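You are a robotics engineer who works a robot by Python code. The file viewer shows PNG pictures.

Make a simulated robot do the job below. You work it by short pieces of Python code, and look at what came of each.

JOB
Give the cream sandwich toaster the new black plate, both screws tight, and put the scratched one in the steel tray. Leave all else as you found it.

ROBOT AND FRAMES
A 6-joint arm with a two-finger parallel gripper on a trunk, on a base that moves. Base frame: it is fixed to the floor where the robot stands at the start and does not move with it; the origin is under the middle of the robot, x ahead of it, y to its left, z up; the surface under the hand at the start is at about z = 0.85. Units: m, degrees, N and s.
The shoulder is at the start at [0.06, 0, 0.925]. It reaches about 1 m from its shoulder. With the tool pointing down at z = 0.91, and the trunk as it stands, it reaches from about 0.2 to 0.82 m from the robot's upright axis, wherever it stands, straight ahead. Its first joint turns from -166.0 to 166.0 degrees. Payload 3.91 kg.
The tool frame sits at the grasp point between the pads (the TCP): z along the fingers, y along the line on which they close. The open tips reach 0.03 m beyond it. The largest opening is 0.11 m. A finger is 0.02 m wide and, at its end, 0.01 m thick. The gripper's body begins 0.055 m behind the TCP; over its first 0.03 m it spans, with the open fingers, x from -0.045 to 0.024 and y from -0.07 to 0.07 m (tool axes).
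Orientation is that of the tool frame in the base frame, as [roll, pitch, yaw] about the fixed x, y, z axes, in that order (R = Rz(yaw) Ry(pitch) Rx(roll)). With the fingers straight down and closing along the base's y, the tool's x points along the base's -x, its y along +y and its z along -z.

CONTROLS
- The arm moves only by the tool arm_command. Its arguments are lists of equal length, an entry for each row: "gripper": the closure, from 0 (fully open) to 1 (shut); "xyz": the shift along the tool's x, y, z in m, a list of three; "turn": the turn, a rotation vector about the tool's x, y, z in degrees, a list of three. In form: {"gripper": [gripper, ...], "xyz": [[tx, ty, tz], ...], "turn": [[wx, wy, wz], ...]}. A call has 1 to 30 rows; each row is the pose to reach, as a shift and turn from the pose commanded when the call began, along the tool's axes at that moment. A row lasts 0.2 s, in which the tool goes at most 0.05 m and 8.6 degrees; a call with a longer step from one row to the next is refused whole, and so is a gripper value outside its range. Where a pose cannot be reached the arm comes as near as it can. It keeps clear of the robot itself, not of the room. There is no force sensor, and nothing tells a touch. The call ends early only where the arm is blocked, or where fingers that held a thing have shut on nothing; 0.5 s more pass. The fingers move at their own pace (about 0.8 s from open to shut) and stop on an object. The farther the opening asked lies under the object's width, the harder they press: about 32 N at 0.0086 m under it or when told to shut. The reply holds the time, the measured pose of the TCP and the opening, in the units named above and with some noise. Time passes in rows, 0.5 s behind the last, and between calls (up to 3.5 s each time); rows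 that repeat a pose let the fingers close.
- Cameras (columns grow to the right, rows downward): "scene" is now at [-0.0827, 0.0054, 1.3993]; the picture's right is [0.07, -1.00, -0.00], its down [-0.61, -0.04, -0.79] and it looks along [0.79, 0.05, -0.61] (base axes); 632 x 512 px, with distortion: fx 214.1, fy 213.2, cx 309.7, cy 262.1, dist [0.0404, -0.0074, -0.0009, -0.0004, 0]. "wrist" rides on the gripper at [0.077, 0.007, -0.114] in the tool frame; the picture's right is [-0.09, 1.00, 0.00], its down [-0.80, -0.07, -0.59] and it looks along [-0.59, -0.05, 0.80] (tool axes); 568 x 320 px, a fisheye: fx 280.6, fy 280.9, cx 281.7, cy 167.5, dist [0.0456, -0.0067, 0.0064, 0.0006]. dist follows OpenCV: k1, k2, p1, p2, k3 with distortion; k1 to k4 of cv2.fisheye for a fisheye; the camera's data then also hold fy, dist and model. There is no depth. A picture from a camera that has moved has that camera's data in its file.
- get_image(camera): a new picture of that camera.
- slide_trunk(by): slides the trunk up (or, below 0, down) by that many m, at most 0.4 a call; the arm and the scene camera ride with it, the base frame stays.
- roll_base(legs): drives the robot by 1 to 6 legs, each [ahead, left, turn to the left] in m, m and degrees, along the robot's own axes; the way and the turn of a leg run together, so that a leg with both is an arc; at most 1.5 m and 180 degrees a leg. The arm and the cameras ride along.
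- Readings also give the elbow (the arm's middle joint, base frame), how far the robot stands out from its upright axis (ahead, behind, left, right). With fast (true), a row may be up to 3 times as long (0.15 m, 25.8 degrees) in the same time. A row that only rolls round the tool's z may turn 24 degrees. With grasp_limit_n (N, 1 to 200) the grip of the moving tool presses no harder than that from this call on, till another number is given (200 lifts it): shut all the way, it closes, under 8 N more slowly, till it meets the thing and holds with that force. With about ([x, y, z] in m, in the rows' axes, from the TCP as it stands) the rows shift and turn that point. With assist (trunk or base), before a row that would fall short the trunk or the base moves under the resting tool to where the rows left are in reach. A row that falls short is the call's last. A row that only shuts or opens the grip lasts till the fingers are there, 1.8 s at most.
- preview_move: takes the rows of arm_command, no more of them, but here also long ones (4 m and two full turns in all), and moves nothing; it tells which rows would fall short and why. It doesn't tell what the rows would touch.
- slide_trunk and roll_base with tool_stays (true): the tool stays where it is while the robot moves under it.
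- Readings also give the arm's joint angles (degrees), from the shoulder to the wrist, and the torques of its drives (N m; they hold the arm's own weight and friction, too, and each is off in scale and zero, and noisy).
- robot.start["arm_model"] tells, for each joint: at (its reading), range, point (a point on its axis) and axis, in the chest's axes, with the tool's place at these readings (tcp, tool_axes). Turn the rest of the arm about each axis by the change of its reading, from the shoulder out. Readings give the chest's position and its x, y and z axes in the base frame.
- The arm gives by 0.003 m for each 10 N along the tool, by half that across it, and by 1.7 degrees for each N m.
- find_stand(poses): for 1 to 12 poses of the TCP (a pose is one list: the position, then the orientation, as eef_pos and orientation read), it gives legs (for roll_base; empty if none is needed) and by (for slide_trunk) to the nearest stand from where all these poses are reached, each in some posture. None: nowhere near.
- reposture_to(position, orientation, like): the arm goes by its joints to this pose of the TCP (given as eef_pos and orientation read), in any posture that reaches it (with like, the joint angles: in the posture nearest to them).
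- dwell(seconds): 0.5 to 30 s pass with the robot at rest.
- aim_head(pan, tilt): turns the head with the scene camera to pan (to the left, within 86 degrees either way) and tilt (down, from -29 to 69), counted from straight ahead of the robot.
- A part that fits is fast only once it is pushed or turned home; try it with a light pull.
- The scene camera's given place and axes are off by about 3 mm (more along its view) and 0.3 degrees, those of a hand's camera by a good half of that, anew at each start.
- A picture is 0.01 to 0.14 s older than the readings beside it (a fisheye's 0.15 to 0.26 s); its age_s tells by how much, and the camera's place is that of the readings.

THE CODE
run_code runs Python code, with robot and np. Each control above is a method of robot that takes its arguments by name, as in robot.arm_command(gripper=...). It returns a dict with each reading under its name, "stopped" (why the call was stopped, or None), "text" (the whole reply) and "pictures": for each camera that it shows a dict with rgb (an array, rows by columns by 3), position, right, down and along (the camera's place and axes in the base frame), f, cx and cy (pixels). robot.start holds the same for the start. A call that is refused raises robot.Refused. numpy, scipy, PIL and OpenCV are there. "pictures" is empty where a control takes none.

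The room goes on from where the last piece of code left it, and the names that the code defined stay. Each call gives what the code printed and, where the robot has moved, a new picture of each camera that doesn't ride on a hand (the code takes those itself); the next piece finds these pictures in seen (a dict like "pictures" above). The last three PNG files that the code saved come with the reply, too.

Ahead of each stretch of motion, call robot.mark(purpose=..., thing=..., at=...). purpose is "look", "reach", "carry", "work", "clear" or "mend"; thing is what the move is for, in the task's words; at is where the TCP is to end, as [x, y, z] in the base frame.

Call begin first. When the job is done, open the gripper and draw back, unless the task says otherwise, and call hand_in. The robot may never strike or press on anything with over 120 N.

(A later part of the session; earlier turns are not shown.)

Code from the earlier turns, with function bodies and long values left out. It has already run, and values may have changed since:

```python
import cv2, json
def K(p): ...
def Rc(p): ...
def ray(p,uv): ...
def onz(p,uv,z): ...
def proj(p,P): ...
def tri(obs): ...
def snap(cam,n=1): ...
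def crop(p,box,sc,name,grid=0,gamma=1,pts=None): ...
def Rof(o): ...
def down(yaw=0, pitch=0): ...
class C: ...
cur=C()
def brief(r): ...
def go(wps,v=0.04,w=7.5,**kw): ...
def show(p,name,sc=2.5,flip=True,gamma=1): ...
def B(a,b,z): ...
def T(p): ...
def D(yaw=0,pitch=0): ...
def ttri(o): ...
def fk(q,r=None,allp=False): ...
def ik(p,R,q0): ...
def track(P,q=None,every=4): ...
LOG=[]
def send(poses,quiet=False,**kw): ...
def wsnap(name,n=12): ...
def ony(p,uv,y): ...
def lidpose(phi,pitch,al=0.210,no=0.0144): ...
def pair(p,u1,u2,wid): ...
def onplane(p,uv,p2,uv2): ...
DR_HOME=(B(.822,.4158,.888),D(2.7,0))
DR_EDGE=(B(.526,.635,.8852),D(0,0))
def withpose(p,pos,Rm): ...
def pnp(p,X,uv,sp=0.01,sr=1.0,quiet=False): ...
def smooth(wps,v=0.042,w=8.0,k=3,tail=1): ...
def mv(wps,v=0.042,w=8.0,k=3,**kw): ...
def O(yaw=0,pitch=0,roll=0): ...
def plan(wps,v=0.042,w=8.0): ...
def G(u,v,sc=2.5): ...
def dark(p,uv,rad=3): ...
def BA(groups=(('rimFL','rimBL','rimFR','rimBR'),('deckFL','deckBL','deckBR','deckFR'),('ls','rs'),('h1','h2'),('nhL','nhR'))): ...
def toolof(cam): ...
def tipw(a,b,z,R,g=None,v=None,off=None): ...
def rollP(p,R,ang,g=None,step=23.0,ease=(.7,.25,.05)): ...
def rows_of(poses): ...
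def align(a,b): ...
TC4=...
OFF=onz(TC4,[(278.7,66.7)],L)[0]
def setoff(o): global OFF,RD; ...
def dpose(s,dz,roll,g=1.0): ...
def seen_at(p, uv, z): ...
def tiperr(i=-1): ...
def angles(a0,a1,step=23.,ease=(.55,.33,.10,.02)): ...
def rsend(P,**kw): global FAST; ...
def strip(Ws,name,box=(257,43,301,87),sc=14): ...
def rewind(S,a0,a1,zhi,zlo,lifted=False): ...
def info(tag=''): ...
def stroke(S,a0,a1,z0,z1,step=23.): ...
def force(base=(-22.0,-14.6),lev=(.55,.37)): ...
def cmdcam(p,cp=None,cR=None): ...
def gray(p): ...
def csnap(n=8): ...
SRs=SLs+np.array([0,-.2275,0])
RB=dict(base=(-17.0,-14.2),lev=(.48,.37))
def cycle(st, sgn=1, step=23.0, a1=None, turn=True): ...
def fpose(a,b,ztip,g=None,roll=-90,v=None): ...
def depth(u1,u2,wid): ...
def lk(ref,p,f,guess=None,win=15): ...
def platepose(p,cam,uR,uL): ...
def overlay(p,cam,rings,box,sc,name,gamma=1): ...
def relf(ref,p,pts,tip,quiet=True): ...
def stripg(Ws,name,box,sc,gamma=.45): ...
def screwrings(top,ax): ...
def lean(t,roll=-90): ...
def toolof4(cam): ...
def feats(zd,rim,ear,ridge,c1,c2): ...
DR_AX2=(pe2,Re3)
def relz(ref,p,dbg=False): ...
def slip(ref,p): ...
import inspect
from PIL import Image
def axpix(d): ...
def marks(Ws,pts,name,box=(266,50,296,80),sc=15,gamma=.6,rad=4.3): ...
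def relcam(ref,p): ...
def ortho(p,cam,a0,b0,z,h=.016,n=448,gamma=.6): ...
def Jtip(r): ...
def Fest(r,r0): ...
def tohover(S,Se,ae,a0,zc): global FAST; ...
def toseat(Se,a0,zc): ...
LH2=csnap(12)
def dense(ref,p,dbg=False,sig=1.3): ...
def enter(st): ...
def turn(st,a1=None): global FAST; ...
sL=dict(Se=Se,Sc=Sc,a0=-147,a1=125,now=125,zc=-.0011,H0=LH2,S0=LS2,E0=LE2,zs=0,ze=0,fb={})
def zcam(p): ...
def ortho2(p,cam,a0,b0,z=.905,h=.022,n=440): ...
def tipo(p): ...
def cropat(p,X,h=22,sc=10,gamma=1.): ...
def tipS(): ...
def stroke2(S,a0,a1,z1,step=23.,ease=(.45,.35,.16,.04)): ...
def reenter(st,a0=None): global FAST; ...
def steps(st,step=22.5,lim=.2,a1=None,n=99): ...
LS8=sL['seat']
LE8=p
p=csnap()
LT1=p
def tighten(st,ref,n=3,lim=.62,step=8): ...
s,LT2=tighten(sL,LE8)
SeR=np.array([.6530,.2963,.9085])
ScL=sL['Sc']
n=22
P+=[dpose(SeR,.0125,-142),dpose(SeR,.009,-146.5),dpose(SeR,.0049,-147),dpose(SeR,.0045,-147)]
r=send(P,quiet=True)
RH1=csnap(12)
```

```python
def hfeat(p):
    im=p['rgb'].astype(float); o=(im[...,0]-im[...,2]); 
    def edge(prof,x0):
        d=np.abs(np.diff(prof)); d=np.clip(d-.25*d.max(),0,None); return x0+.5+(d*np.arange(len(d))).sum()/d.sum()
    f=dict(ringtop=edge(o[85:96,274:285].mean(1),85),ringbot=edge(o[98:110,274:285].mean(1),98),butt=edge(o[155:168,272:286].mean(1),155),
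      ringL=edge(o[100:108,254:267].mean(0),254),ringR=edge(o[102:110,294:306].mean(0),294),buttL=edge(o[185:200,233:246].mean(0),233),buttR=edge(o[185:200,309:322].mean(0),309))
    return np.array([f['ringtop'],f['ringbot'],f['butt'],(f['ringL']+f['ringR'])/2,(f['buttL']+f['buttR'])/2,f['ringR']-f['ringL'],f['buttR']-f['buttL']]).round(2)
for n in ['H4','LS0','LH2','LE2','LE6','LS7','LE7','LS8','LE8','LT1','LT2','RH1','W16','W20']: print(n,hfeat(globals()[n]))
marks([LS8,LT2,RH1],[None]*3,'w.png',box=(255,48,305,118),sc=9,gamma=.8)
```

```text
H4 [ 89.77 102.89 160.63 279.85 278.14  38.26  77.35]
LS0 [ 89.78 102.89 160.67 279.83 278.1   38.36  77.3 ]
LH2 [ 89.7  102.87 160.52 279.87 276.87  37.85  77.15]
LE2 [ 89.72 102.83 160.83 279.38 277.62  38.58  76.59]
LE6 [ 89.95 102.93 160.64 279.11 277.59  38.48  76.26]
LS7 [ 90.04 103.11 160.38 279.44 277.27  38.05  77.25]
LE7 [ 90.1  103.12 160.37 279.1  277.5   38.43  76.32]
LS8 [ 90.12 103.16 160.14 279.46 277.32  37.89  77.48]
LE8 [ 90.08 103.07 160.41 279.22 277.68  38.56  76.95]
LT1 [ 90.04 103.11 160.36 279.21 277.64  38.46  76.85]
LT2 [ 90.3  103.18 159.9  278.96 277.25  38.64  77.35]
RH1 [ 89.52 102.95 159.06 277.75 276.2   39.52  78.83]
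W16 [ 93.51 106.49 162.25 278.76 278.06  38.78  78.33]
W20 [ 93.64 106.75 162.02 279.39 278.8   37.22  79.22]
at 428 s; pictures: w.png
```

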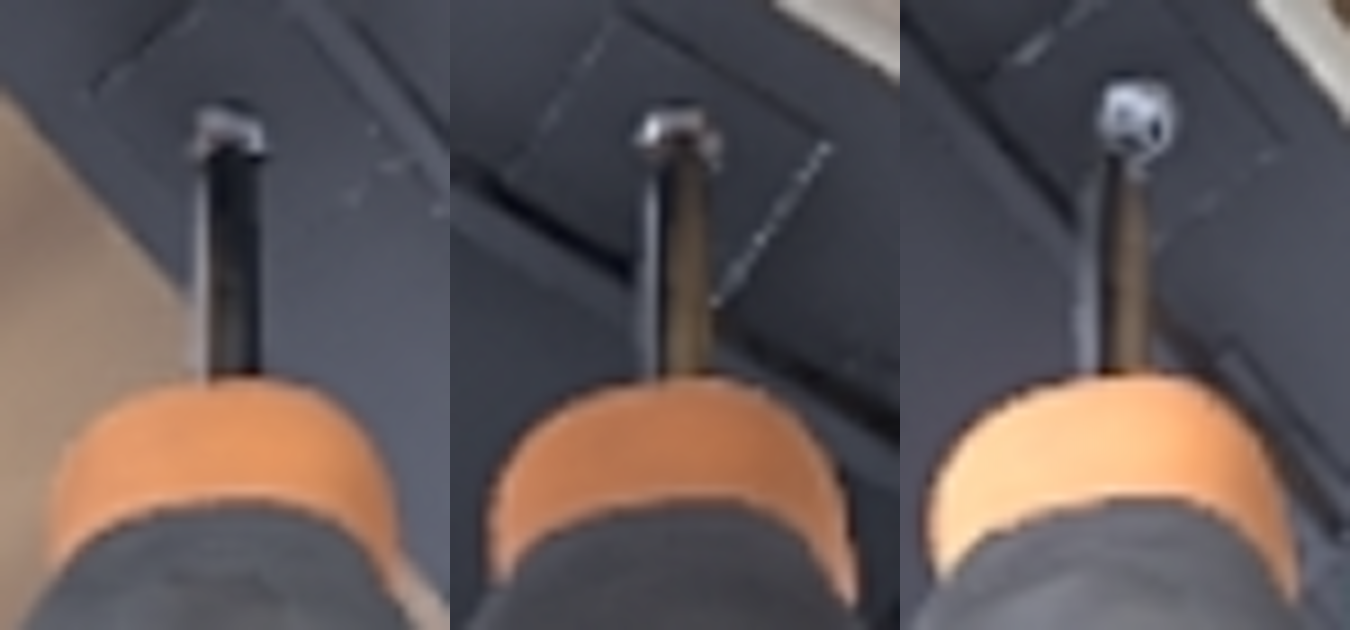

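```python
setoff([.0016,-.0013,.163]); SeR=np.array([.6533,.2948,.9085])
r=send([dpose(SeR,.004,-147),dpose(SeR,.003,-147),dpose(SeR,.0028,-147)],quiet=True)
RH2=csnap(12); info('hover'); print(dense(RH1,RH2,True),hfeat(RH2))
marks([RH1,RH2],[(278.8,62.15),(278.8,62.6)],'w.png')
Image.fromarray(np.hstack([tipo(RH1),tipo(RH2)])).save('s.png')
```

```text
hover t 429.3 tip z 0.9122 err [-0.9  2.6  0.8] [0.8 2.1 1.1] tau [-1.21, -17.11, 0.51, -14.77, -1.56, 0.06, -0.02] q6 -134.9 gap 0.0289
23756 12 0.0105 [ 1.2  1.8 10.4]
[-1.11 -2.26 -4.82] [ 89.59 102.93 159.23 277.87 276.2   39.68  78.92]
at 429 s; pictures: scene, w.png, s.png
```

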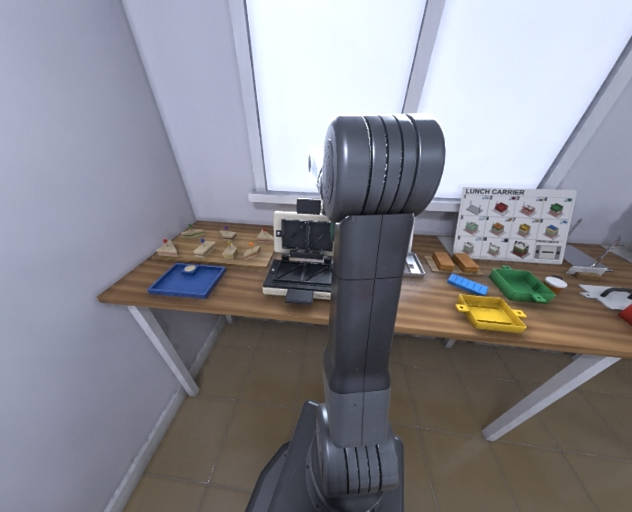

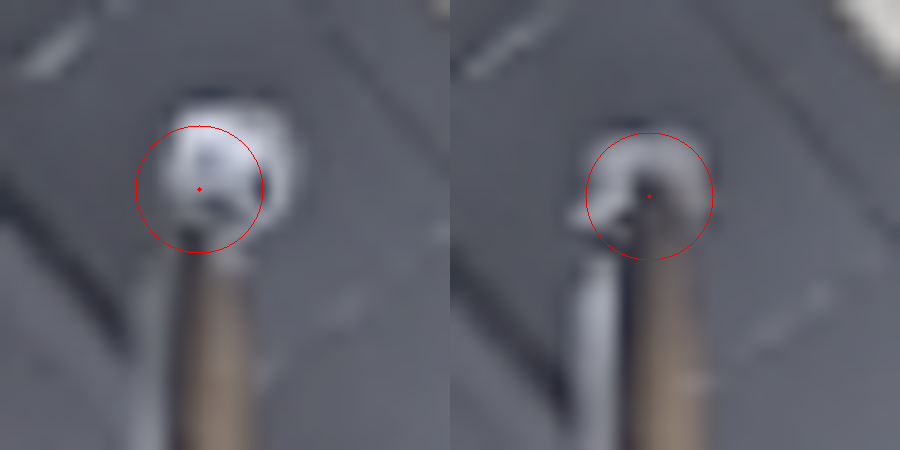

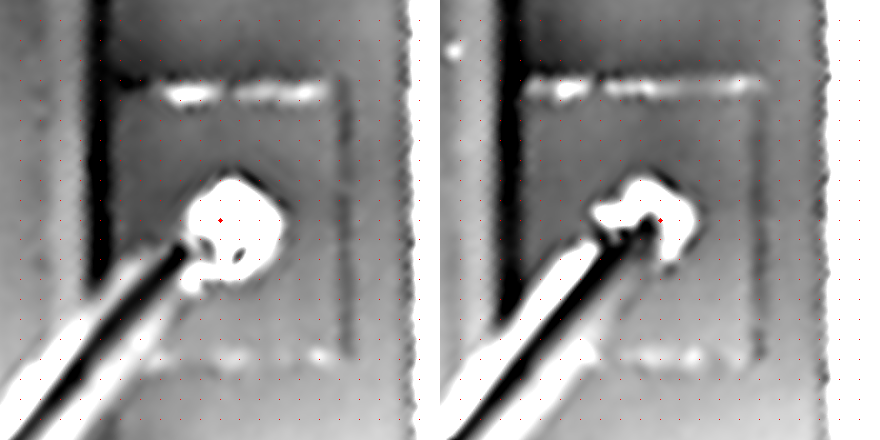

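```python
SeR=np.array([.6536,.2949,.9085])
r=send([dpose(SeR,z,-147) for z in (.0015,-.0005,-.0019,-.0022)],quiet=True)
RS1=csnap(12); info('seat'); print(dense(RH2,RS1,True),force(**RB),Fest(r,RH2['r']['joint torques']))
marks([RH2,RS1],[(278.8,62.6),(278.8,63.8)],'w.png')
Image.fromarray(np.hstack([tipo(RH2),tipo(RS1)])).save('s.png')
```

```text
seat t 430.3 tip z 0.9081 err [-1.6  2.3  2. ] [-1.   1.9  1.6] tau [-1.34, -16.05, 0.7, -14.04, -1.63, -0.45, 0.02] q6 -134.9 gap 0.0289
23563 10 0.0074 [ 2.4 -1.1 -0.4]
[-0.55  0.56 -3.09] 1.4026681187040557 [-1.4  0.3  2.9]
at 430 s; pictures: scene, w.png, s.png
```

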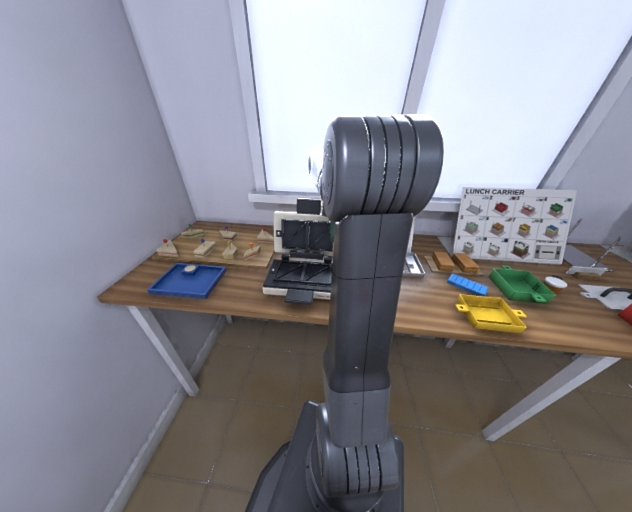

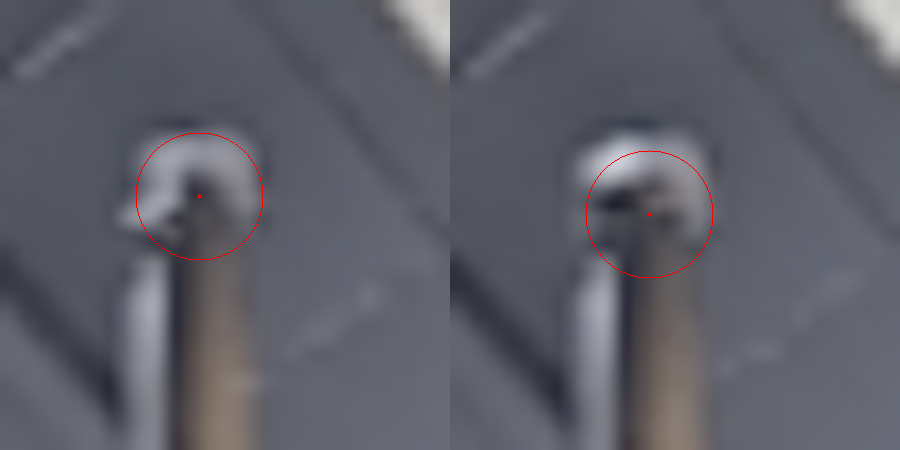

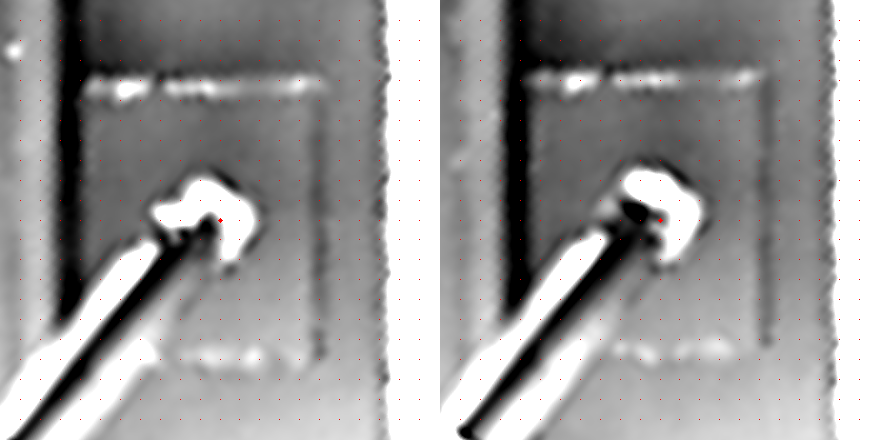

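```python
setoff([.0022,-.0013,.163]); RB={'base':(-17.2,-14.6),'lev':(.48,.37)}
ScR=np.array([.6530,.2950,.9085])
robot.mark(purpose='work',thing='right screw',at=dpose(ScR,-.0075,125)[0].tolist())
P=[dpose(np.array([.6536,.2948,.9085]),-.0026,-142)]+stroke(ScR,-142,125,-.003,-.0036)
r=rsend(P,quiet=True); FAST={}
RE1=csnap(12); info('end'); print(force(**RB),hfeat(RE1))
marks([RS1,RE1],[(278.7,63.2)]*2,'w.png')
Image.fromarray(np.hstack([tipo(RS1),tipo(RE1)])).save('s.png')
```

```text
end t 433.8 tip z 0.9074 err [-1.   2.6  1.9] [-0.2  1.4  3.1] tau [-1.76, -15.08, 0.77, -11.88, -1.15, -0.16, -0.03] q6 137.6 gap 0.0289
5.510481894908791 [ 89.83 102.81 159.94 278.62 278.62  38.48  78.02]
at 434 s; pictures: scene, w.png, s.png
```

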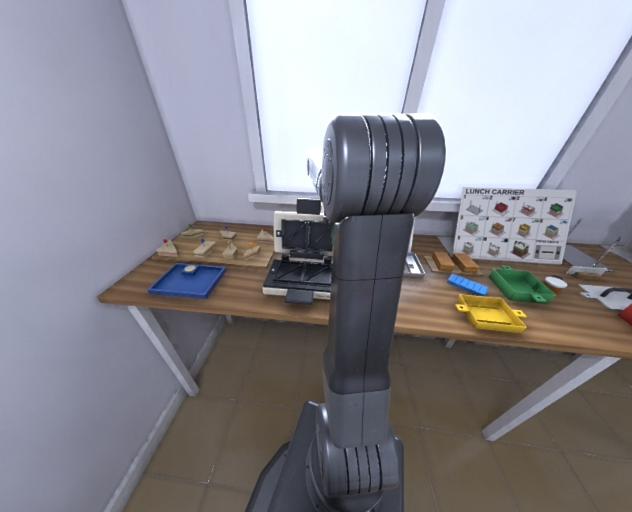

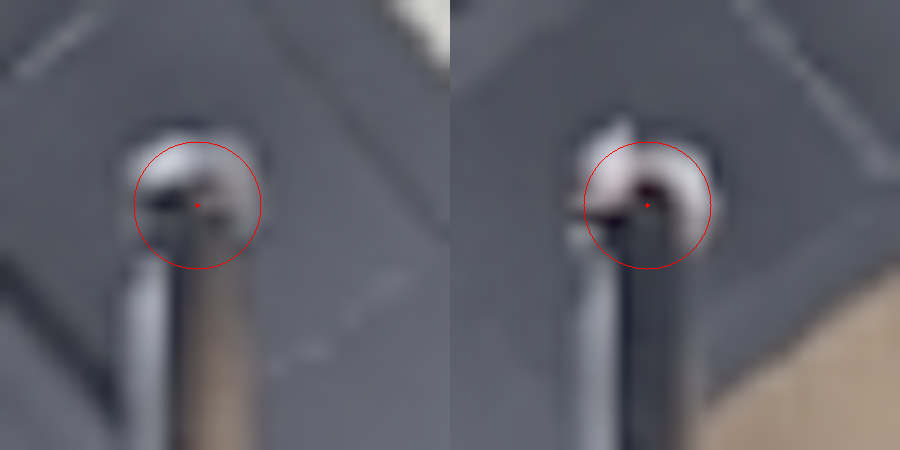

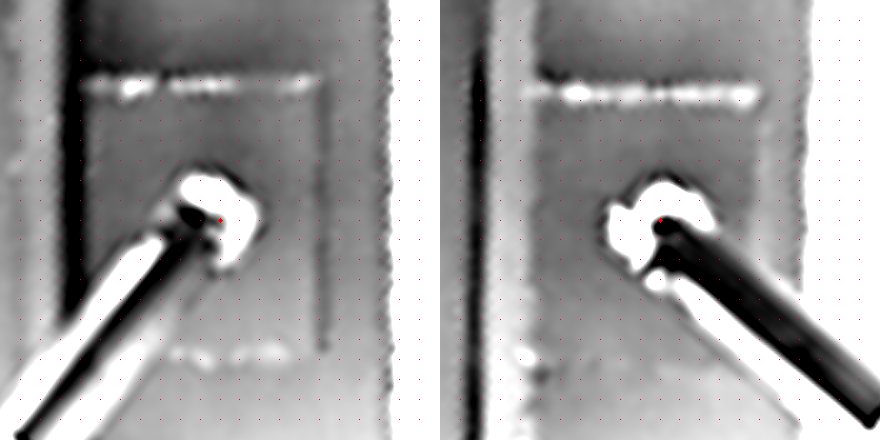

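```python
sR=dict(Se=np.array([.6536,.2947,.9085]),Sc=np.array([.6527,.2950,.9085]),a0=-147,a1=125,now=125,zc=-.0035,H0=RH2,S0=RS1,E0=RE1,zs=0,ze=0,fb=RB)
s=enter(sR)
if s=='ok': s=turn(sR)
print(s); info()
marks([sR['hov'],sR['seat'],sR.get('end',RE1)],[(278.7,62.0),(278.7,63.2),(278.7,63.2)],'w.png')
```

```text
hover [-0.27  0.2   1.07] seat [-0.19  0.06 -0.59] F 1.3 end [ 0.19 -0.02 -0.48] F 2.8 tau [-1.34, -0.14, 0.0] slip [-0.01 -0.03] gap 0.0289 t 442.0
ok
 t 442.0 tip z 0.9066 err [-0.4  2.3  2. ] [0.3 1.3 2.4] tau [-1.54, -16.66, 0.85, -12.51, -1.34, -0.14, 0.0] q6 137.8 gap 0.0289
at 442 s; pictures: scene, w.png
```

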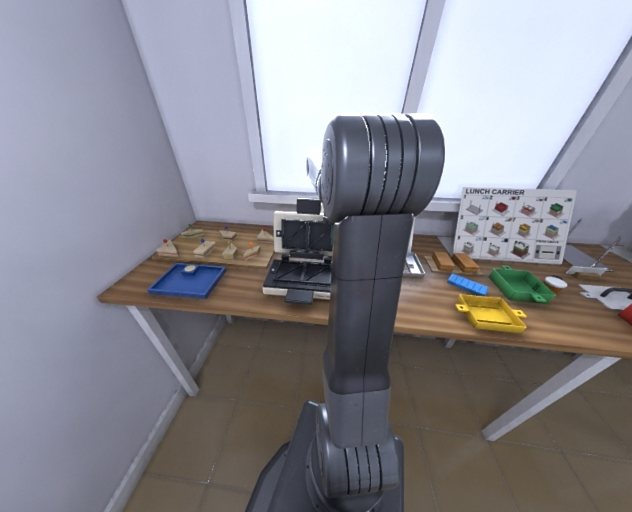

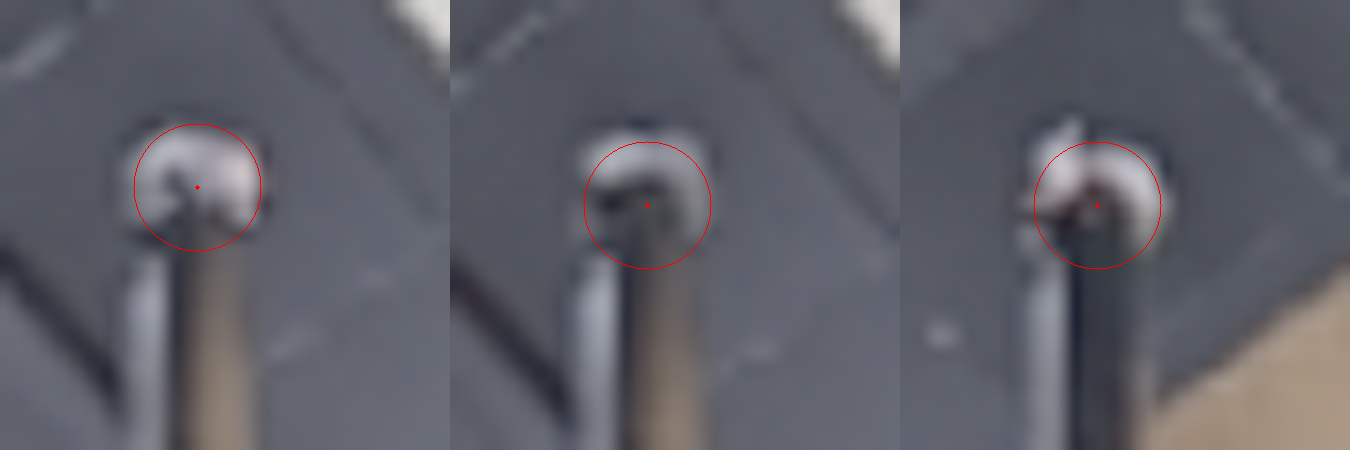

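```python
sR['zc']-=.0005
for i in range(4):
    s=reenter(sR)
    if s!='ok': break
    s=turn(sR)
    if s!='ok': break
print(i,s); info()
marks([RE1,sR['seat'],sR['end']],[(278.7,63.2)]*3,'w.png')
```

```text
seat [-0.32  0.1  -1.94] F 3.8 z 906.1 [-1.54, -0.36, 0.05]
 end [-0.02 -0.07 -1.33] F 5.1 tau [-1.07, -0.15, 0.01] slip [ 0.03 -0.1 ] gap 0.029 t 449.4
 seat [-0.31  0.03 -2.76] F 3.3 z 905.7 [-1.46, -0.55, -0.08]
 end [ 0.05  0.01 -1.93] F 5.7 tau [-1.0, -0.04, 0.02] slip [ 0.03 -0.15] gap 0.029 t 457.1
 seat [-0.38 -0.16 -3.32] F 1.8 z 905.5 [-1.57, -0.28, 0.0]
 end [ 0.09 -0.03 -2.64] F 5.8 tau [-0.95, -0.11, -0.05] slip [-0.06 -0.25] gap 0.029 t 464.5
 seat [-0.34 -0.04 -4.06] F 5.3 z 904.7 [-1.25, -0.33, 0.03]
 end [-0.01  0.11 -3.24] F 5.8 tau [-0.84, 0.14, -0.04] slip [-0.04 -0.33] gap 0.029 t 472.0
3 ok
 t 472.0 tip z 0.9037 err [0.1 2.3 2.5] [0.5 1.3 1.9] tau [-0.62, -14.44, 0.25, -12.46, -0.84, 0.14, -0.04] q6 138.2 gap 0.029
at 472 s; pictures: scene, w.png
```

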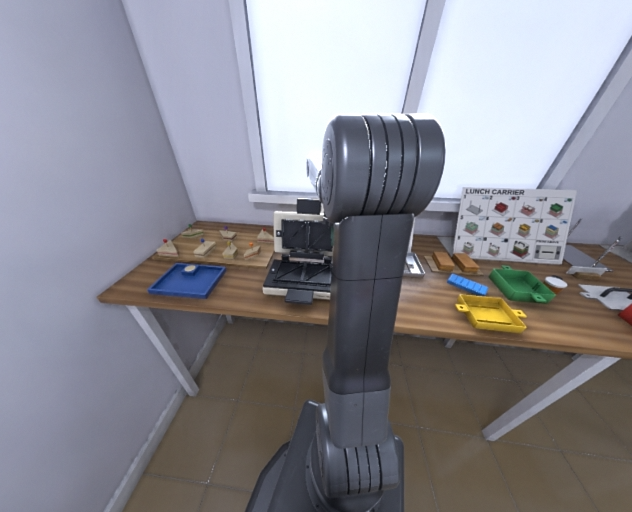

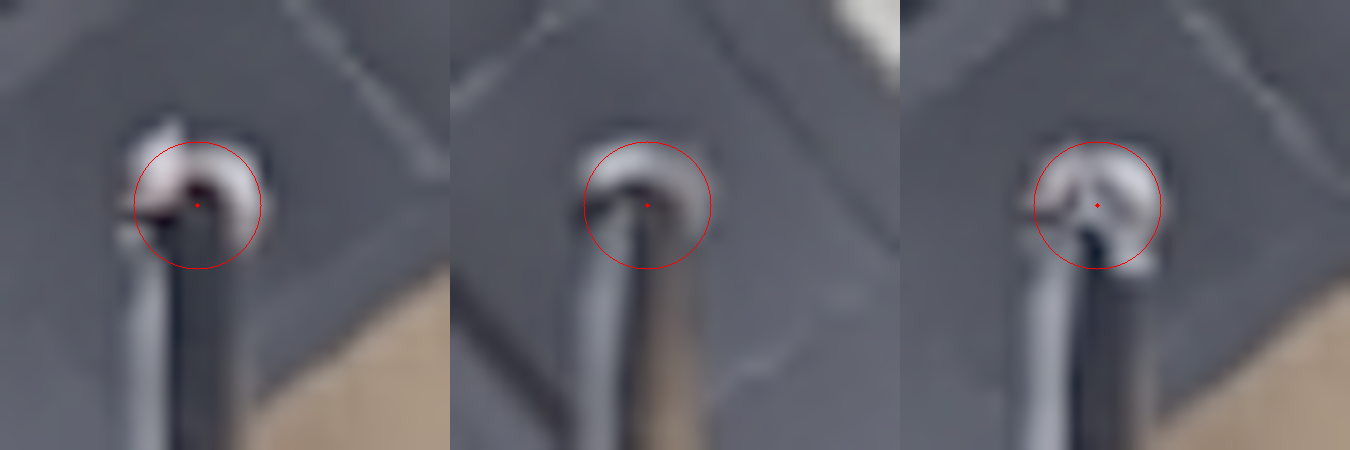

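```python
def steps(st,step=22.5,lim=.2,a1=None,n=99):
    a1=st['a1'] if a1 is None else a1; g0=cur.r['finger_gap']
    while st['now']<a1-1 and n>0:
        n-=1; a0=st['now']; a=min(a1,a0+step); st['zc']-=.0008*(a-a0)/360; k=int(np.ceil((a-a0)/23.)); S0,z0=tipS()
        if np.linalg.norm(S0-st['Sc'])>.0005 and a-a0>8.5: k+=1
        r=send([dpose(S0+(st['Sc']-S0)*j/k,z0+(st['zc']-z0)*j/k,a0+(a-a0)*j/k) for j in range(1,k+1)],quiet=True); st['now']=a; tq=r['joint torques']; e1,e2=tiperr()
        print(round(a),'z',round((.9085+st['zc'])*1e3+(e1[2]+e2[2])/2,1),'F',round(force(**st['fb']),1),tq[4:],'q6',r['joint angles'][6],r['finger_gap'],r['time_s'])
        if r['stopped']: return 'stopped'
        if abs(tq[6])>lim: return 'torque'
        if abs(r['finger_gap']-g0)>.00025: return 'gap'
    return 'ok'
sR['zc']-=.0003
s=reenter(sR); print(s)
if s=='ok': sR['zc']-=.0003; s=steps(sR,step=45.4,lim=.11)
RE7=csnap(); print(s,hfeat(RE7))
if sR['now']>124: print(dense(RE1,RE7,True))
marks([sR['end'],sR['seat'],RE7],[(278.7,63.2)]*3,'w.png')
```

```text
seat [ 0.01 -0.01 -4.52] F 5.0 z 904.2 [-1.28, -0.48, 0.07]
ok
-102 z 903.1 F 4.4 [-0.64, -0.12, -0.12] q6 -89.3 0.029 477.3
torque [ 89.85 102.75 159.91 277.86 277.29  39.52  76.36]
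at 477 s; pictures: scene, w.png
```

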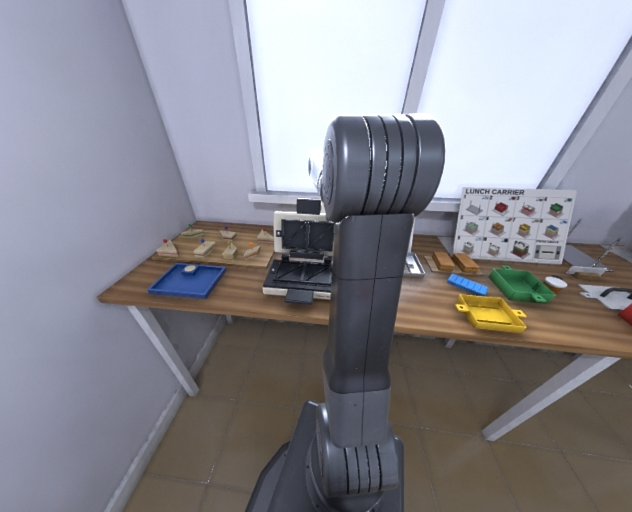

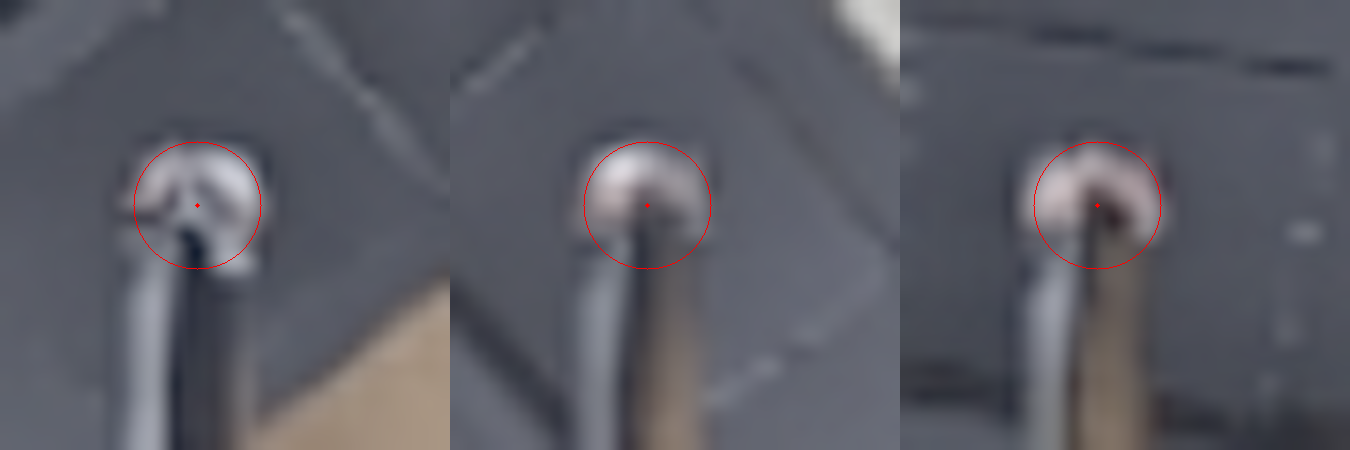

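```python
exec(inspect.getsource(steps).replace("abs(tq[6])>lim","tq[6]>lim"))
s=steps(sR,step=45.4,lim=.11)
RE7=csnap(); print(s,hfeat(RE7))
marks([sR['end'],sR['seat'],RE7],[(278.7,63.2)]*3,'w.png')
```

```text
-56 z 903.9 F 5.6 [-0.51, 0.11, -0.02] q6 -44.0 0.029 478.0
-11 z 903.7 F 6.7 [-0.95, 0.12, 0.03] q6 1.7 0.029 479.0
35 z 903.8 F 3.4 [-1.3, 0.07, -0.08] q6 47.5 0.029 479.8
80 z 903.4 F 6.8 [-1.06, 0.53, 0.01] q6 92.9 0.0289 480.7
125 z 902.9 F 5.4 [-1.2, 0.03, 0.01] q6 138.1 0.029 481.7
ok [ 89.79 102.76 159.64 278.04 278.59  39.45  78.21]
at 482 s; pictures: scene, w.png
```

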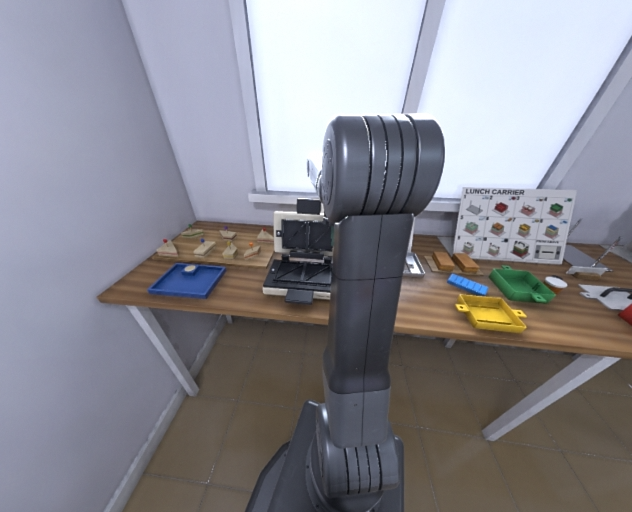

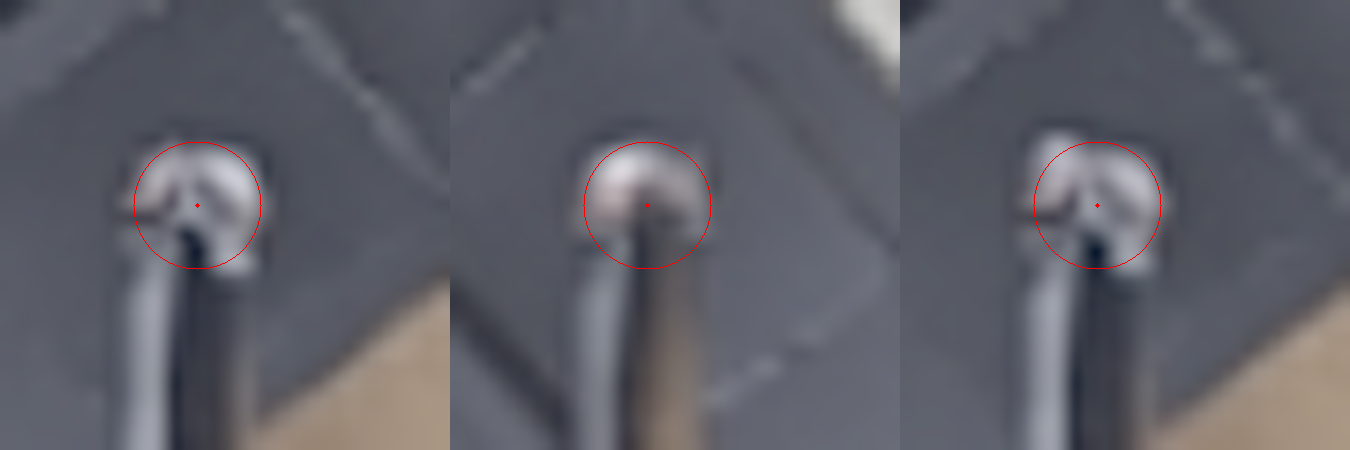

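```python
print(dense(RE1,RE7,True))
s=reenter(sR); print(s)
if s=='ok': sR['zc']-=.0005; s=steps(sR,step=44,lim=.10)
RE8=csnap(); print(s,hfeat(RE8))
marks([RE7,sR['seat'],RE8],[(278.7,63.2)]*3,'w.png')
```

```text
27133 14 0.0105 [ -0.9  -1.4 -18.8]
[ 0.04  0.12 -3.92]
 seat [-0.14  0.   -4.99] F 4.4 z 902.3 [-1.1, -0.44, -0.08]
ok
-103 z 902.6 F 4.8 [-1.12, -0.42, 0.29] q6 -91.6 0.0289 486.9
torque [ 89.88 102.73 159.82 278.06 277.17  39.47  76.59]
at 487 s; pictures: scene, w.png
```

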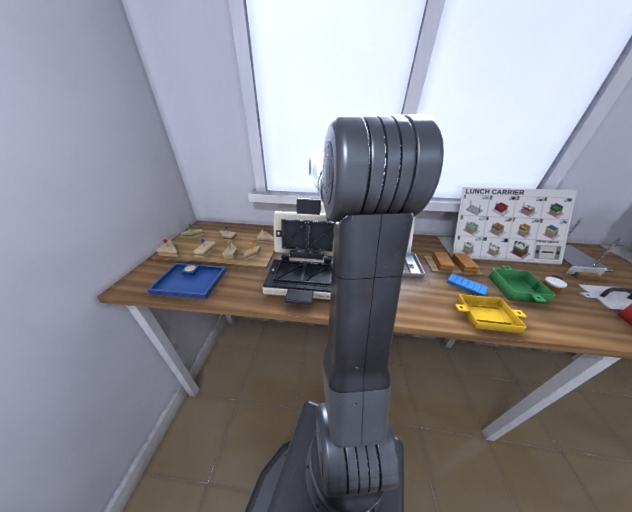

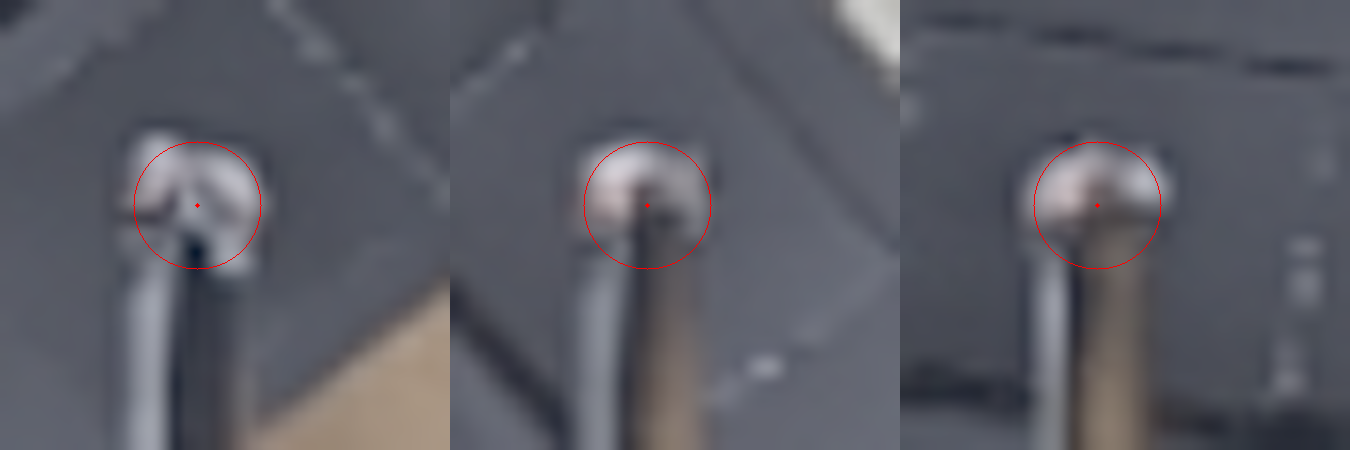

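```python
sR['zc']-=.001
s,RT1=tighten(sR,RE8,n=4,lim=.6); print(s,hfeat(RT1))
marks([RE8,RT1],[(278.7,63.2)]*2,'w.png',box=(225,50,335,210),sc=4,gamma=.8)
marks([RE8,RT1],[(278.7,63.2)]*2,'s.png')
```

```text
-95 z 902.7 F 7.7 [-1.19, -0.24, 0.34] q6 -83.8 0.0289 487.5
   slip [-0.14 -0.01  0.13 -0.23]
-87 z 903.6 F 9.8 [-0.91, 0.02, 0.35] q6 -76.1 0.0289 488.1
   slip [-0.08  0.33  0.15 -0.6 ]
-79 z 903.4 F 10.6 [-1.03, -0.07, 0.42] q6 -68.2 0.0289 488.6
   slip [-0.27  0.35  0.   -0.74]
-71 z 903.4 F 10.0 [-0.78, 0.33, 0.52] q6 -60.3 0.0287 489.2
   slip [-0.58  0.17  0.45 -1.  ]
ok [ 89.11 102.   159.84 278.58 276.3   39.35  77.87]
at 489 s; pictures: scene, w.png, s.png
```

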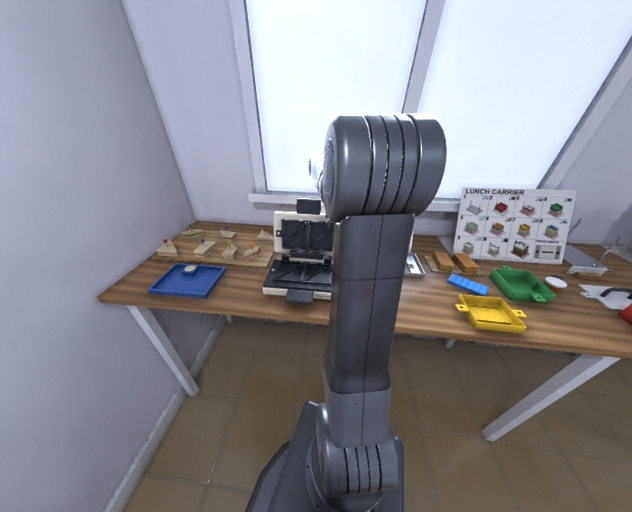

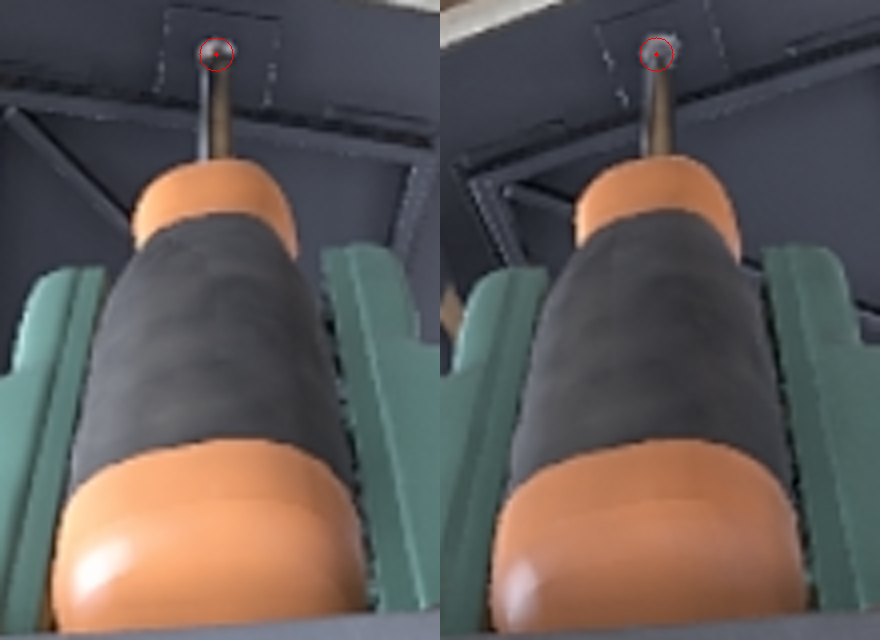

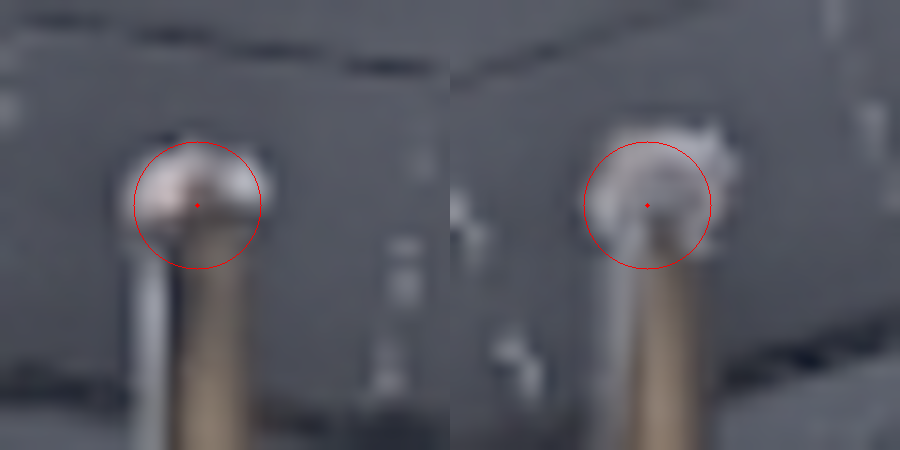

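```python
s,RT2=tighten(sR,RT1,n=1,lim=.6); print(s,hfeat(RT2))
marks([RT1,RT2],[(278.7,63.2)]*2,'w.png',box=(225,50,335,210),sc=4,gamma=.8)
print(T(DR_AX2[0]),T(DR_AX2[1].as_matrix().T).round(3),T(DR_EDGE[0]),T(DR_HOME[0]))
for i,(cp,cR,r) in enumerate(LOG):
    if r['time_s']<71 or 229<r['time_s']<244 or 328<r['time_s']<346:
        print(r['time_s'],T(cp).round(4),'x',T(cR.apply([1,0,0])).round(2),'z',T(cR.apply([0,0,1])).round(2),r['finger_gap'],r['joint angles'],r['chest position'])
```

```text
-63 z 903.2 F 9.9 [-0.85, -0.22, 0.57] q6 -52.1 0.0287 490.0
   slip [ 0.01 -0.13 -0.09  0.59]
ok [ 89.17 102.03 159.72 278.44 276.65  39.62  78.1 ]
[0.5228 0.6371 0.8652] [[ 0.065  0.001  0.998]
 [ 0.013 -1.     0.   ]
 [ 0.998  0.013 -0.065]] [0.526  0.635  0.8852] [0.822  0.4158 0.888 ]
18.8 [0.795 0.408 1.18 ] x [-0.97  0.   -0.26] z [ 0.26  0.   -0.97] 0.1095 [-35.0, 38.8, 0.0, 30.7, -5.6, 96.3, 20.0] [0.0491, 0.2925, 0.9248]
21.8 [0.8044 0.4075 1.1339] x [-0.99  0.   -0.14] z [ 0.14  0.   -0.99] 0.09 [-33.8, 43.3, 0.0, 29.2, -2.8, 100.0, 19.9] [0.0493, 0.2927, 0.9248]
22.8 [0.7867 0.4075 1.1391] x [-0.99  0.   -0.14] z [ 0.14  0.   -0.99] 0.09 [-34.3, 40.0, 0.0, 33.7, -2.9, 98.6, 20.6] [0.0502, 0.2938, 0.9241]
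27.0 [0.5265 0.4082 0.9547] x [-0.99  0.   -0.14] z [ 0.14  0.   -0.99] 0.0901 [-49.2, 12.6, 0.0, 103.4, -5.3, 57.6, 38.1] [0.0474, 0.2927, 0.9251]
28.5 [0.5265 0.4082 0.9547] x [-0.99  0.   -0.14] z [ 0.14  0.   -0.99] 0.1098 [-49.0, 12.8, 0.0, 103.1, -5.4, 57.8, 37.9] [0.0486, 0.2926, 0.9244]
31.6 [0.815 0.418 0.985] x [-1.  0.  0.] z [ 0.  0. -1.] 0.0735 [-33.4, 49.9, 0.0, 40.3, -0.1, 90.0, 19.7] [0.0489, 0.2927, 0.925]
35.4 [0.822  0.4158 0.888 ] x [-1.   -0.05  0.  ] z [-0.  0. -1.] 0.0329 [-33.0, 54.4, 0.0, 47.5, -0.1, 78.2, 17.1] [0.0491, 0.2928, 0.925]
40.7 [0.526 0.635 0.9  ] x [-1.  0.  0.] z [ 0.  0. -1.] 0.0329 [-67.9, 35.4, 0.0, 79.9, -0.1, 64.9, 54.6] [0.0475, 0.2927, 0.924]
41.6 [0.526  0.635  0.8852] x [-1.  0.  0.] z [ 0.  0. -1.] 0.0329 [-67.8, 36.4, 0.0, 80.8, -0.1, 63.1, 54.5] [0.0474, 0.2927, 0.924]
42.8 [0.526  0.635  0.8852] x [-1.  0.  0.] z [ 0.  0. -1.] 0.0606 [-67.9, 36.5, 0.0, 80.7, -0.1, 63.1, 54.5] [0.0475, 0.2927, 0.924]
45.3 [0.5234 0.4082 0.9868] x [-0.99  0.   -0.14] z [ 0.14  0.   -0.99] 0.1101 [-48.9, 10.5, 0.0, 99.9, -5.2, 63.4, 37.3] [0.0475, 0.2926, 0.9242]
48.2 [0.5295 0.4085 0.9521] x [-0.99  0.   -0.14] z [ 0.14  0.   -0.99] 0.0899 [-48.6, 13.3, 0.0, 102.9, -5.5, 57.2, 37.7] [0.0483, 0.2929, 0.9241]
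52.5 [0.7991 0.4085 1.1312] x [-0.99  0.   -0.14] z [ 0.14  0.   -0.99] 0.09 [-33.8, 42.6, 0.0, 30.4, -2.7, 99.6, 19.4] [0.0494, 0.2938, 0.9244]
54.0 [0.7991 0.4085 1.1312] x [-0.99  0.   -0.14] z [ 0.14  0.   -0.99] 0.1099 [-33.9, 42.1, 0.0, 31.4, -2.9, 98.8, 19.8] [0.0495, 0.2933, 0.9244]
60.8 [0.44  0.632 0.869] x [ 0.02 -0.    1.  ] z [ 1.    0.   -0.02] 0.0616 [-92.5, 52.4, 0.0, 118.7, -100.5, 87.3, -8.7] [0.0481, 0.2941, 0.9248]
62.6 [0.5228 0.6344 0.8654] x [0.05 0.   1.  ] z [ 1.    0.01 -0.05] 0.047 [-78.6, 52.7, 0.0, 114.7, -114.0, 82.0, -11.7] [0.0484, 0.2941, 0.9248]
63.5 [0.5228 0.6359 0.8654] x [0.05 0.   1.  ] z [ 1.    0.01 -0.05] 0.0328 [-78.8, 52.9, 0.0, 114.3, -113.9, 82.1, -11.9] [0.0482, 0.294, 0.9248]
70.2 [0.6525 0.5225 1.082 ] x [-1.  0.  0.] z [-0.  0. -1.] 0.0328 [-49.5, 31.2, 0.0, 55.8, -0.2, 93.2, 35.8] [0.0479, 0.2932, 0.9249]
230.0 [0.6526 0.2952 1.0704] x [ 0.97 -0.26  0.02] z [ 0.02 -0.01 -1.  ] 0.0282 [-26.0, 21.9, 0.0, 70.6, -0.5, 86.8, -151.8] [0.0489, 0.2918, 0.9238]
231.6 [0.6546 0.2947 1.0903] x [ 0.95 -0.31  0.02] z [ 0.02 -0.01 -1.  ] 0.028 [-26.1, 21.6, 0.0, 68.0, -0.6, 89.6, -149.4] [0.0489, 0.2918, 0.9239]
236.0 [0.5228 0.6359 0.8657] x [0.05 0.   1.  ] z [ 1.    0.01 -0.05] 0.028 [-78.9, 52.6, 0.0, 114.5, -114.1, 81.8, -11.8] [0.0479, 0.2937, 0.9248]
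237.8 [0.5228 0.6359 0.8657] x [0.05 0.   1.  ] z [ 1.    0.01 -0.05] 0.0407 [-78.9, 52.8, 0.0, 114.3, -114.2, 81.9, -12.0] [0.0479, 0.2937, 0.9248]
243.2 [0.6519 0.5234 0.951 ] x [ 0. -1. -0.] z [ 0.  0. -1.] 0.0237 [-49.4, 35.5, 0.0, 70.3, -0.1, 74.1, -54.1] [0.0487, 0.2925, 0.9244]
329.4 [0.6523 0.2879 0.951 ] x [-0.  1.  0.] z [ 0.  0. -1.] 0.0206 [-25.1, 27.4, 0.0, 82.8, 0.3, 69.6, 101.7] [0.0493, 0.2928, 0.925]
334.4 [0.5845 0.5122 1.0218] x [-0.5  -0.81 -0.31] z [ 0.57 -0.04 -0.82] 0.0462 [-63.0, 15.7, 0.0, 99.5, -38.0, 48.8, 17.6] [0.0478, 0.293, 0.9244]
338.4 [0.5208 0.6359 0.9004] x [0.05 0.   1.  ] z [ 1.    0.01 -0.05] 0.057 [-79.5, 47.6, 0.0, 115.0, -112.6, 80.1, -16.1] [0.0475, 0.2941, 0.9244]
339.9 [0.5228 0.6371 0.8652] x [0.06 0.   1.  ] z [ 1.    0.01 -0.06] 0.0472 [-79.0, 52.6, 0.0, 114.3, -114.0, 81.1, -12.3] [0.0475, 0.2942, 0.9244]
341.0 [0.5228 0.6371 0.8652] x [0.06 0.   1.  ] z [ 1.    0.01 -0.06] 0.0293 [-78.9, 52.3, 0.0, 114.3, -113.9, 80.5, -12.2] [0.0475, 0.294, 0.9244]
345.5 [0.6517 0.5228 1.0805] x [0.97 0.26 0.  ] z [ 0.  0. -1.] 0.0292 [-49.4, 31.0, 0.0, 56.1, 0.0, 92.5, -159.2] [0.0478, 0.2934, 0.9244]
at 490 s; pictures: scene, w.png
```

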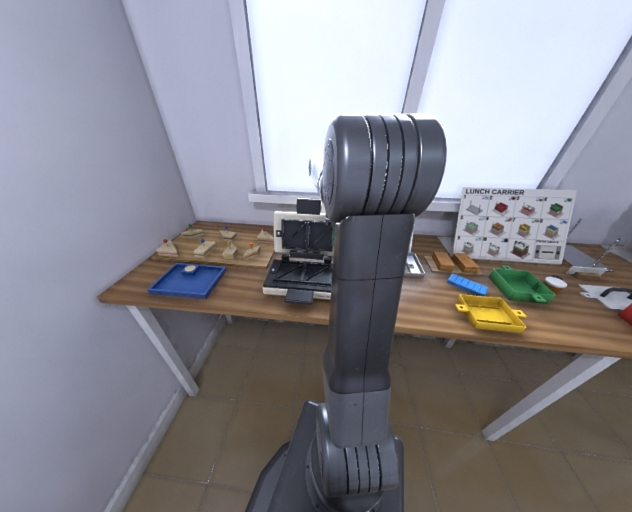

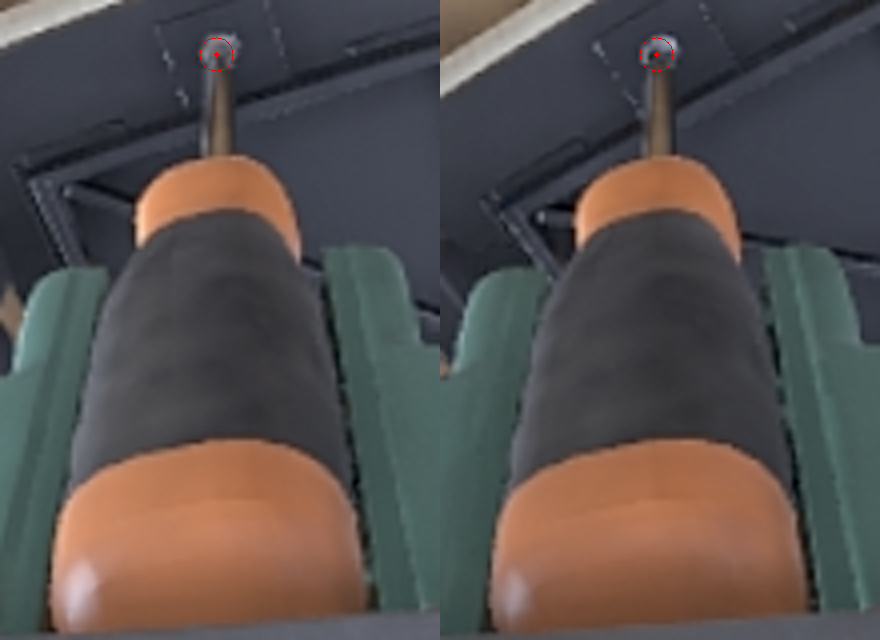

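```python
pe2,Re3=DR_AX2; S=sR['Sc']
P0=[dpose(S,sR['zc']+.002,-65),dpose(S,sR['zc']+.008,-65),dpose(S,sR['zc']+.018,-65)]
sv=(cur.p,cur.R,cur.g); cur.p,cur.R,cur.g=P0[-1]
W=[tipw(.650,.305,.945,O(0,2,-72),1.0,off=OFF),tipw(.64,.45,.958,O(0,32,-135),off=OFF),tipw(.665,.60,.94,O(0,70,-175),off=OFF),(pe2+B(0,0,.03),Re3,None),(pe2+B(0,0,.0006),Re3,None,.012)]
P=P0+smooth(W); cur.p,cur.R,cur.g=sv
print(len(P)); track(P,every=2)
for p,R,g in P[::2]: print('tip',T(p+R.apply(OFF)).round(3),'cam',T(p+R.apply(TC4['position'])).round(3))
print(robot.preview_move(**rows_of(P[:30]))['text'][:300])
```

```text
28
0 [0.652 0.294 1.064] [-25.  23.   0.  71.   1.  86. -54.] 0.0
2 [0.652 0.294 1.08 ] [-25.  22.   0.  69.   1.  89. -53.] 0.0
4 [0.64  0.313 1.102] [-29.  19.   0.  70.  -1.  88. -59.] 0.0
6 [0.62  0.345 1.105] [-35.  15.   0.  76.  -7.  82. -65.] 0.0
8 [0.599 0.377 1.102] [-43.  10.   0.  83. -12.  74. -71.] 0.0
10 [0.578 0.409 1.099] [-50.   7.   0.  90. -18.  67. -75.] 0.0
12 [0.558 0.441 1.095] [-57.   4.   0.  96. -25.  60. -78.] 0.0
14 [0.544 0.48  1.074] [-66.   5.   0. 104. -41.  54. -70.] 0.0
16 [0.532 0.523 1.046] [-73.  10.   0. 111. -62.  51. -55.] 0.0
18 [0.52  0.565 1.017] [-77.  18.   0. 115. -82.  54. -43.] 0.0
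20 [0.515 0.603 0.975] [ -79.   28.    0.  117. -100.   62.  -30.] 0.0
22 [0.521 0.63  0.91 ] [ -79.   44.    0.  116. -112.   75.  -18.] 0.0
24 [0.523 0.637 0.875] [ -79.   51.    0.  115. -114.   80.  -13.] 0.0
26 [0.523 0.637 0.866] [ -79.   52.    0.  114. -114.   81.  -12.] 0.0
27 [0.523 0.637 0.866] [ -79.   52.    0.  114. -114.   81.  -12.] 0.0
tip [0.653 0.295 0.901] cam [0.612 0.225 1.175]
tip [0.653 0.295 0.917] cam [0.612 0.225 1.191]
tip [0.65  0.309 0.94 ] cam [0.605 0.242 1.214]
tip [0.648 0.333 0.944] cam [0.59  0.273 1.218]
tip [0.647 0.363 0.946] cam [0.574 0.307 1.218]
tip [0.645 0.398 0.95 ] cam [0.557 0.343 1.217]
tip [0.642 0.437 0.955] cam [0.539 0.38  1.216]
tip [0.649 0.474 0.95 ] cam [0.515 0.431 1.199]
tip [0.659 0.513 0.944] cam [0.486 0.488 1.171]
tip [0.665 0.559 0.941] cam [0.456 0.543 1.136]
tip [0.671 0.603 0.928] cam [0.43  0.589 1.083]
tip [0.683 0.633 0.893] cam [0.418 0.62  1.   ]
tip [0.685 0.64  0.866] cam [0.415 0.627 0.96 ]
tip [0.686 0.64  0.858] cam [0.415 0.628 0.951]
every row is in reach
at 490 s; pictures: scene
```

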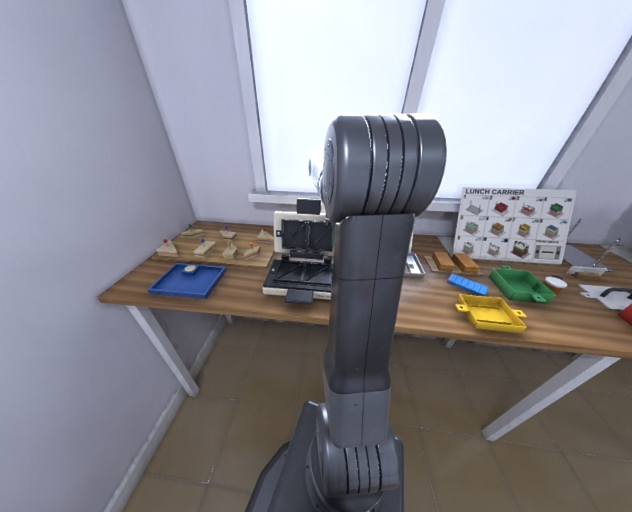

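```python
robot.mark(purpose='carry',thing='screwdriver',at=(pe2+B(0,0,.0006)).tolist())
r=send(P); print(r['stopped'])
K0=csnap(6); Image.fromarray(K0['rgb']).resize((1136,640),Image.LANCZOS).save('w.png')
```

```text
t 496.4 cmd [0.5228 0.6371 0.8658] err mm [ 1.9  1.4 -1. ] deg [-0.26  0.06 -0.23] gap 0.0287 
  q [-78.8, 52.3, 0.0, 114.2, -113.9, 80.6, -12.5] tau [-0.59, -21.58, 1.0, -3.96, -0.61, 1.49, 0.01] chest [0.0485, 0.2932, 0.9247]
None
at 496 s; pictures: scene, w.png
```

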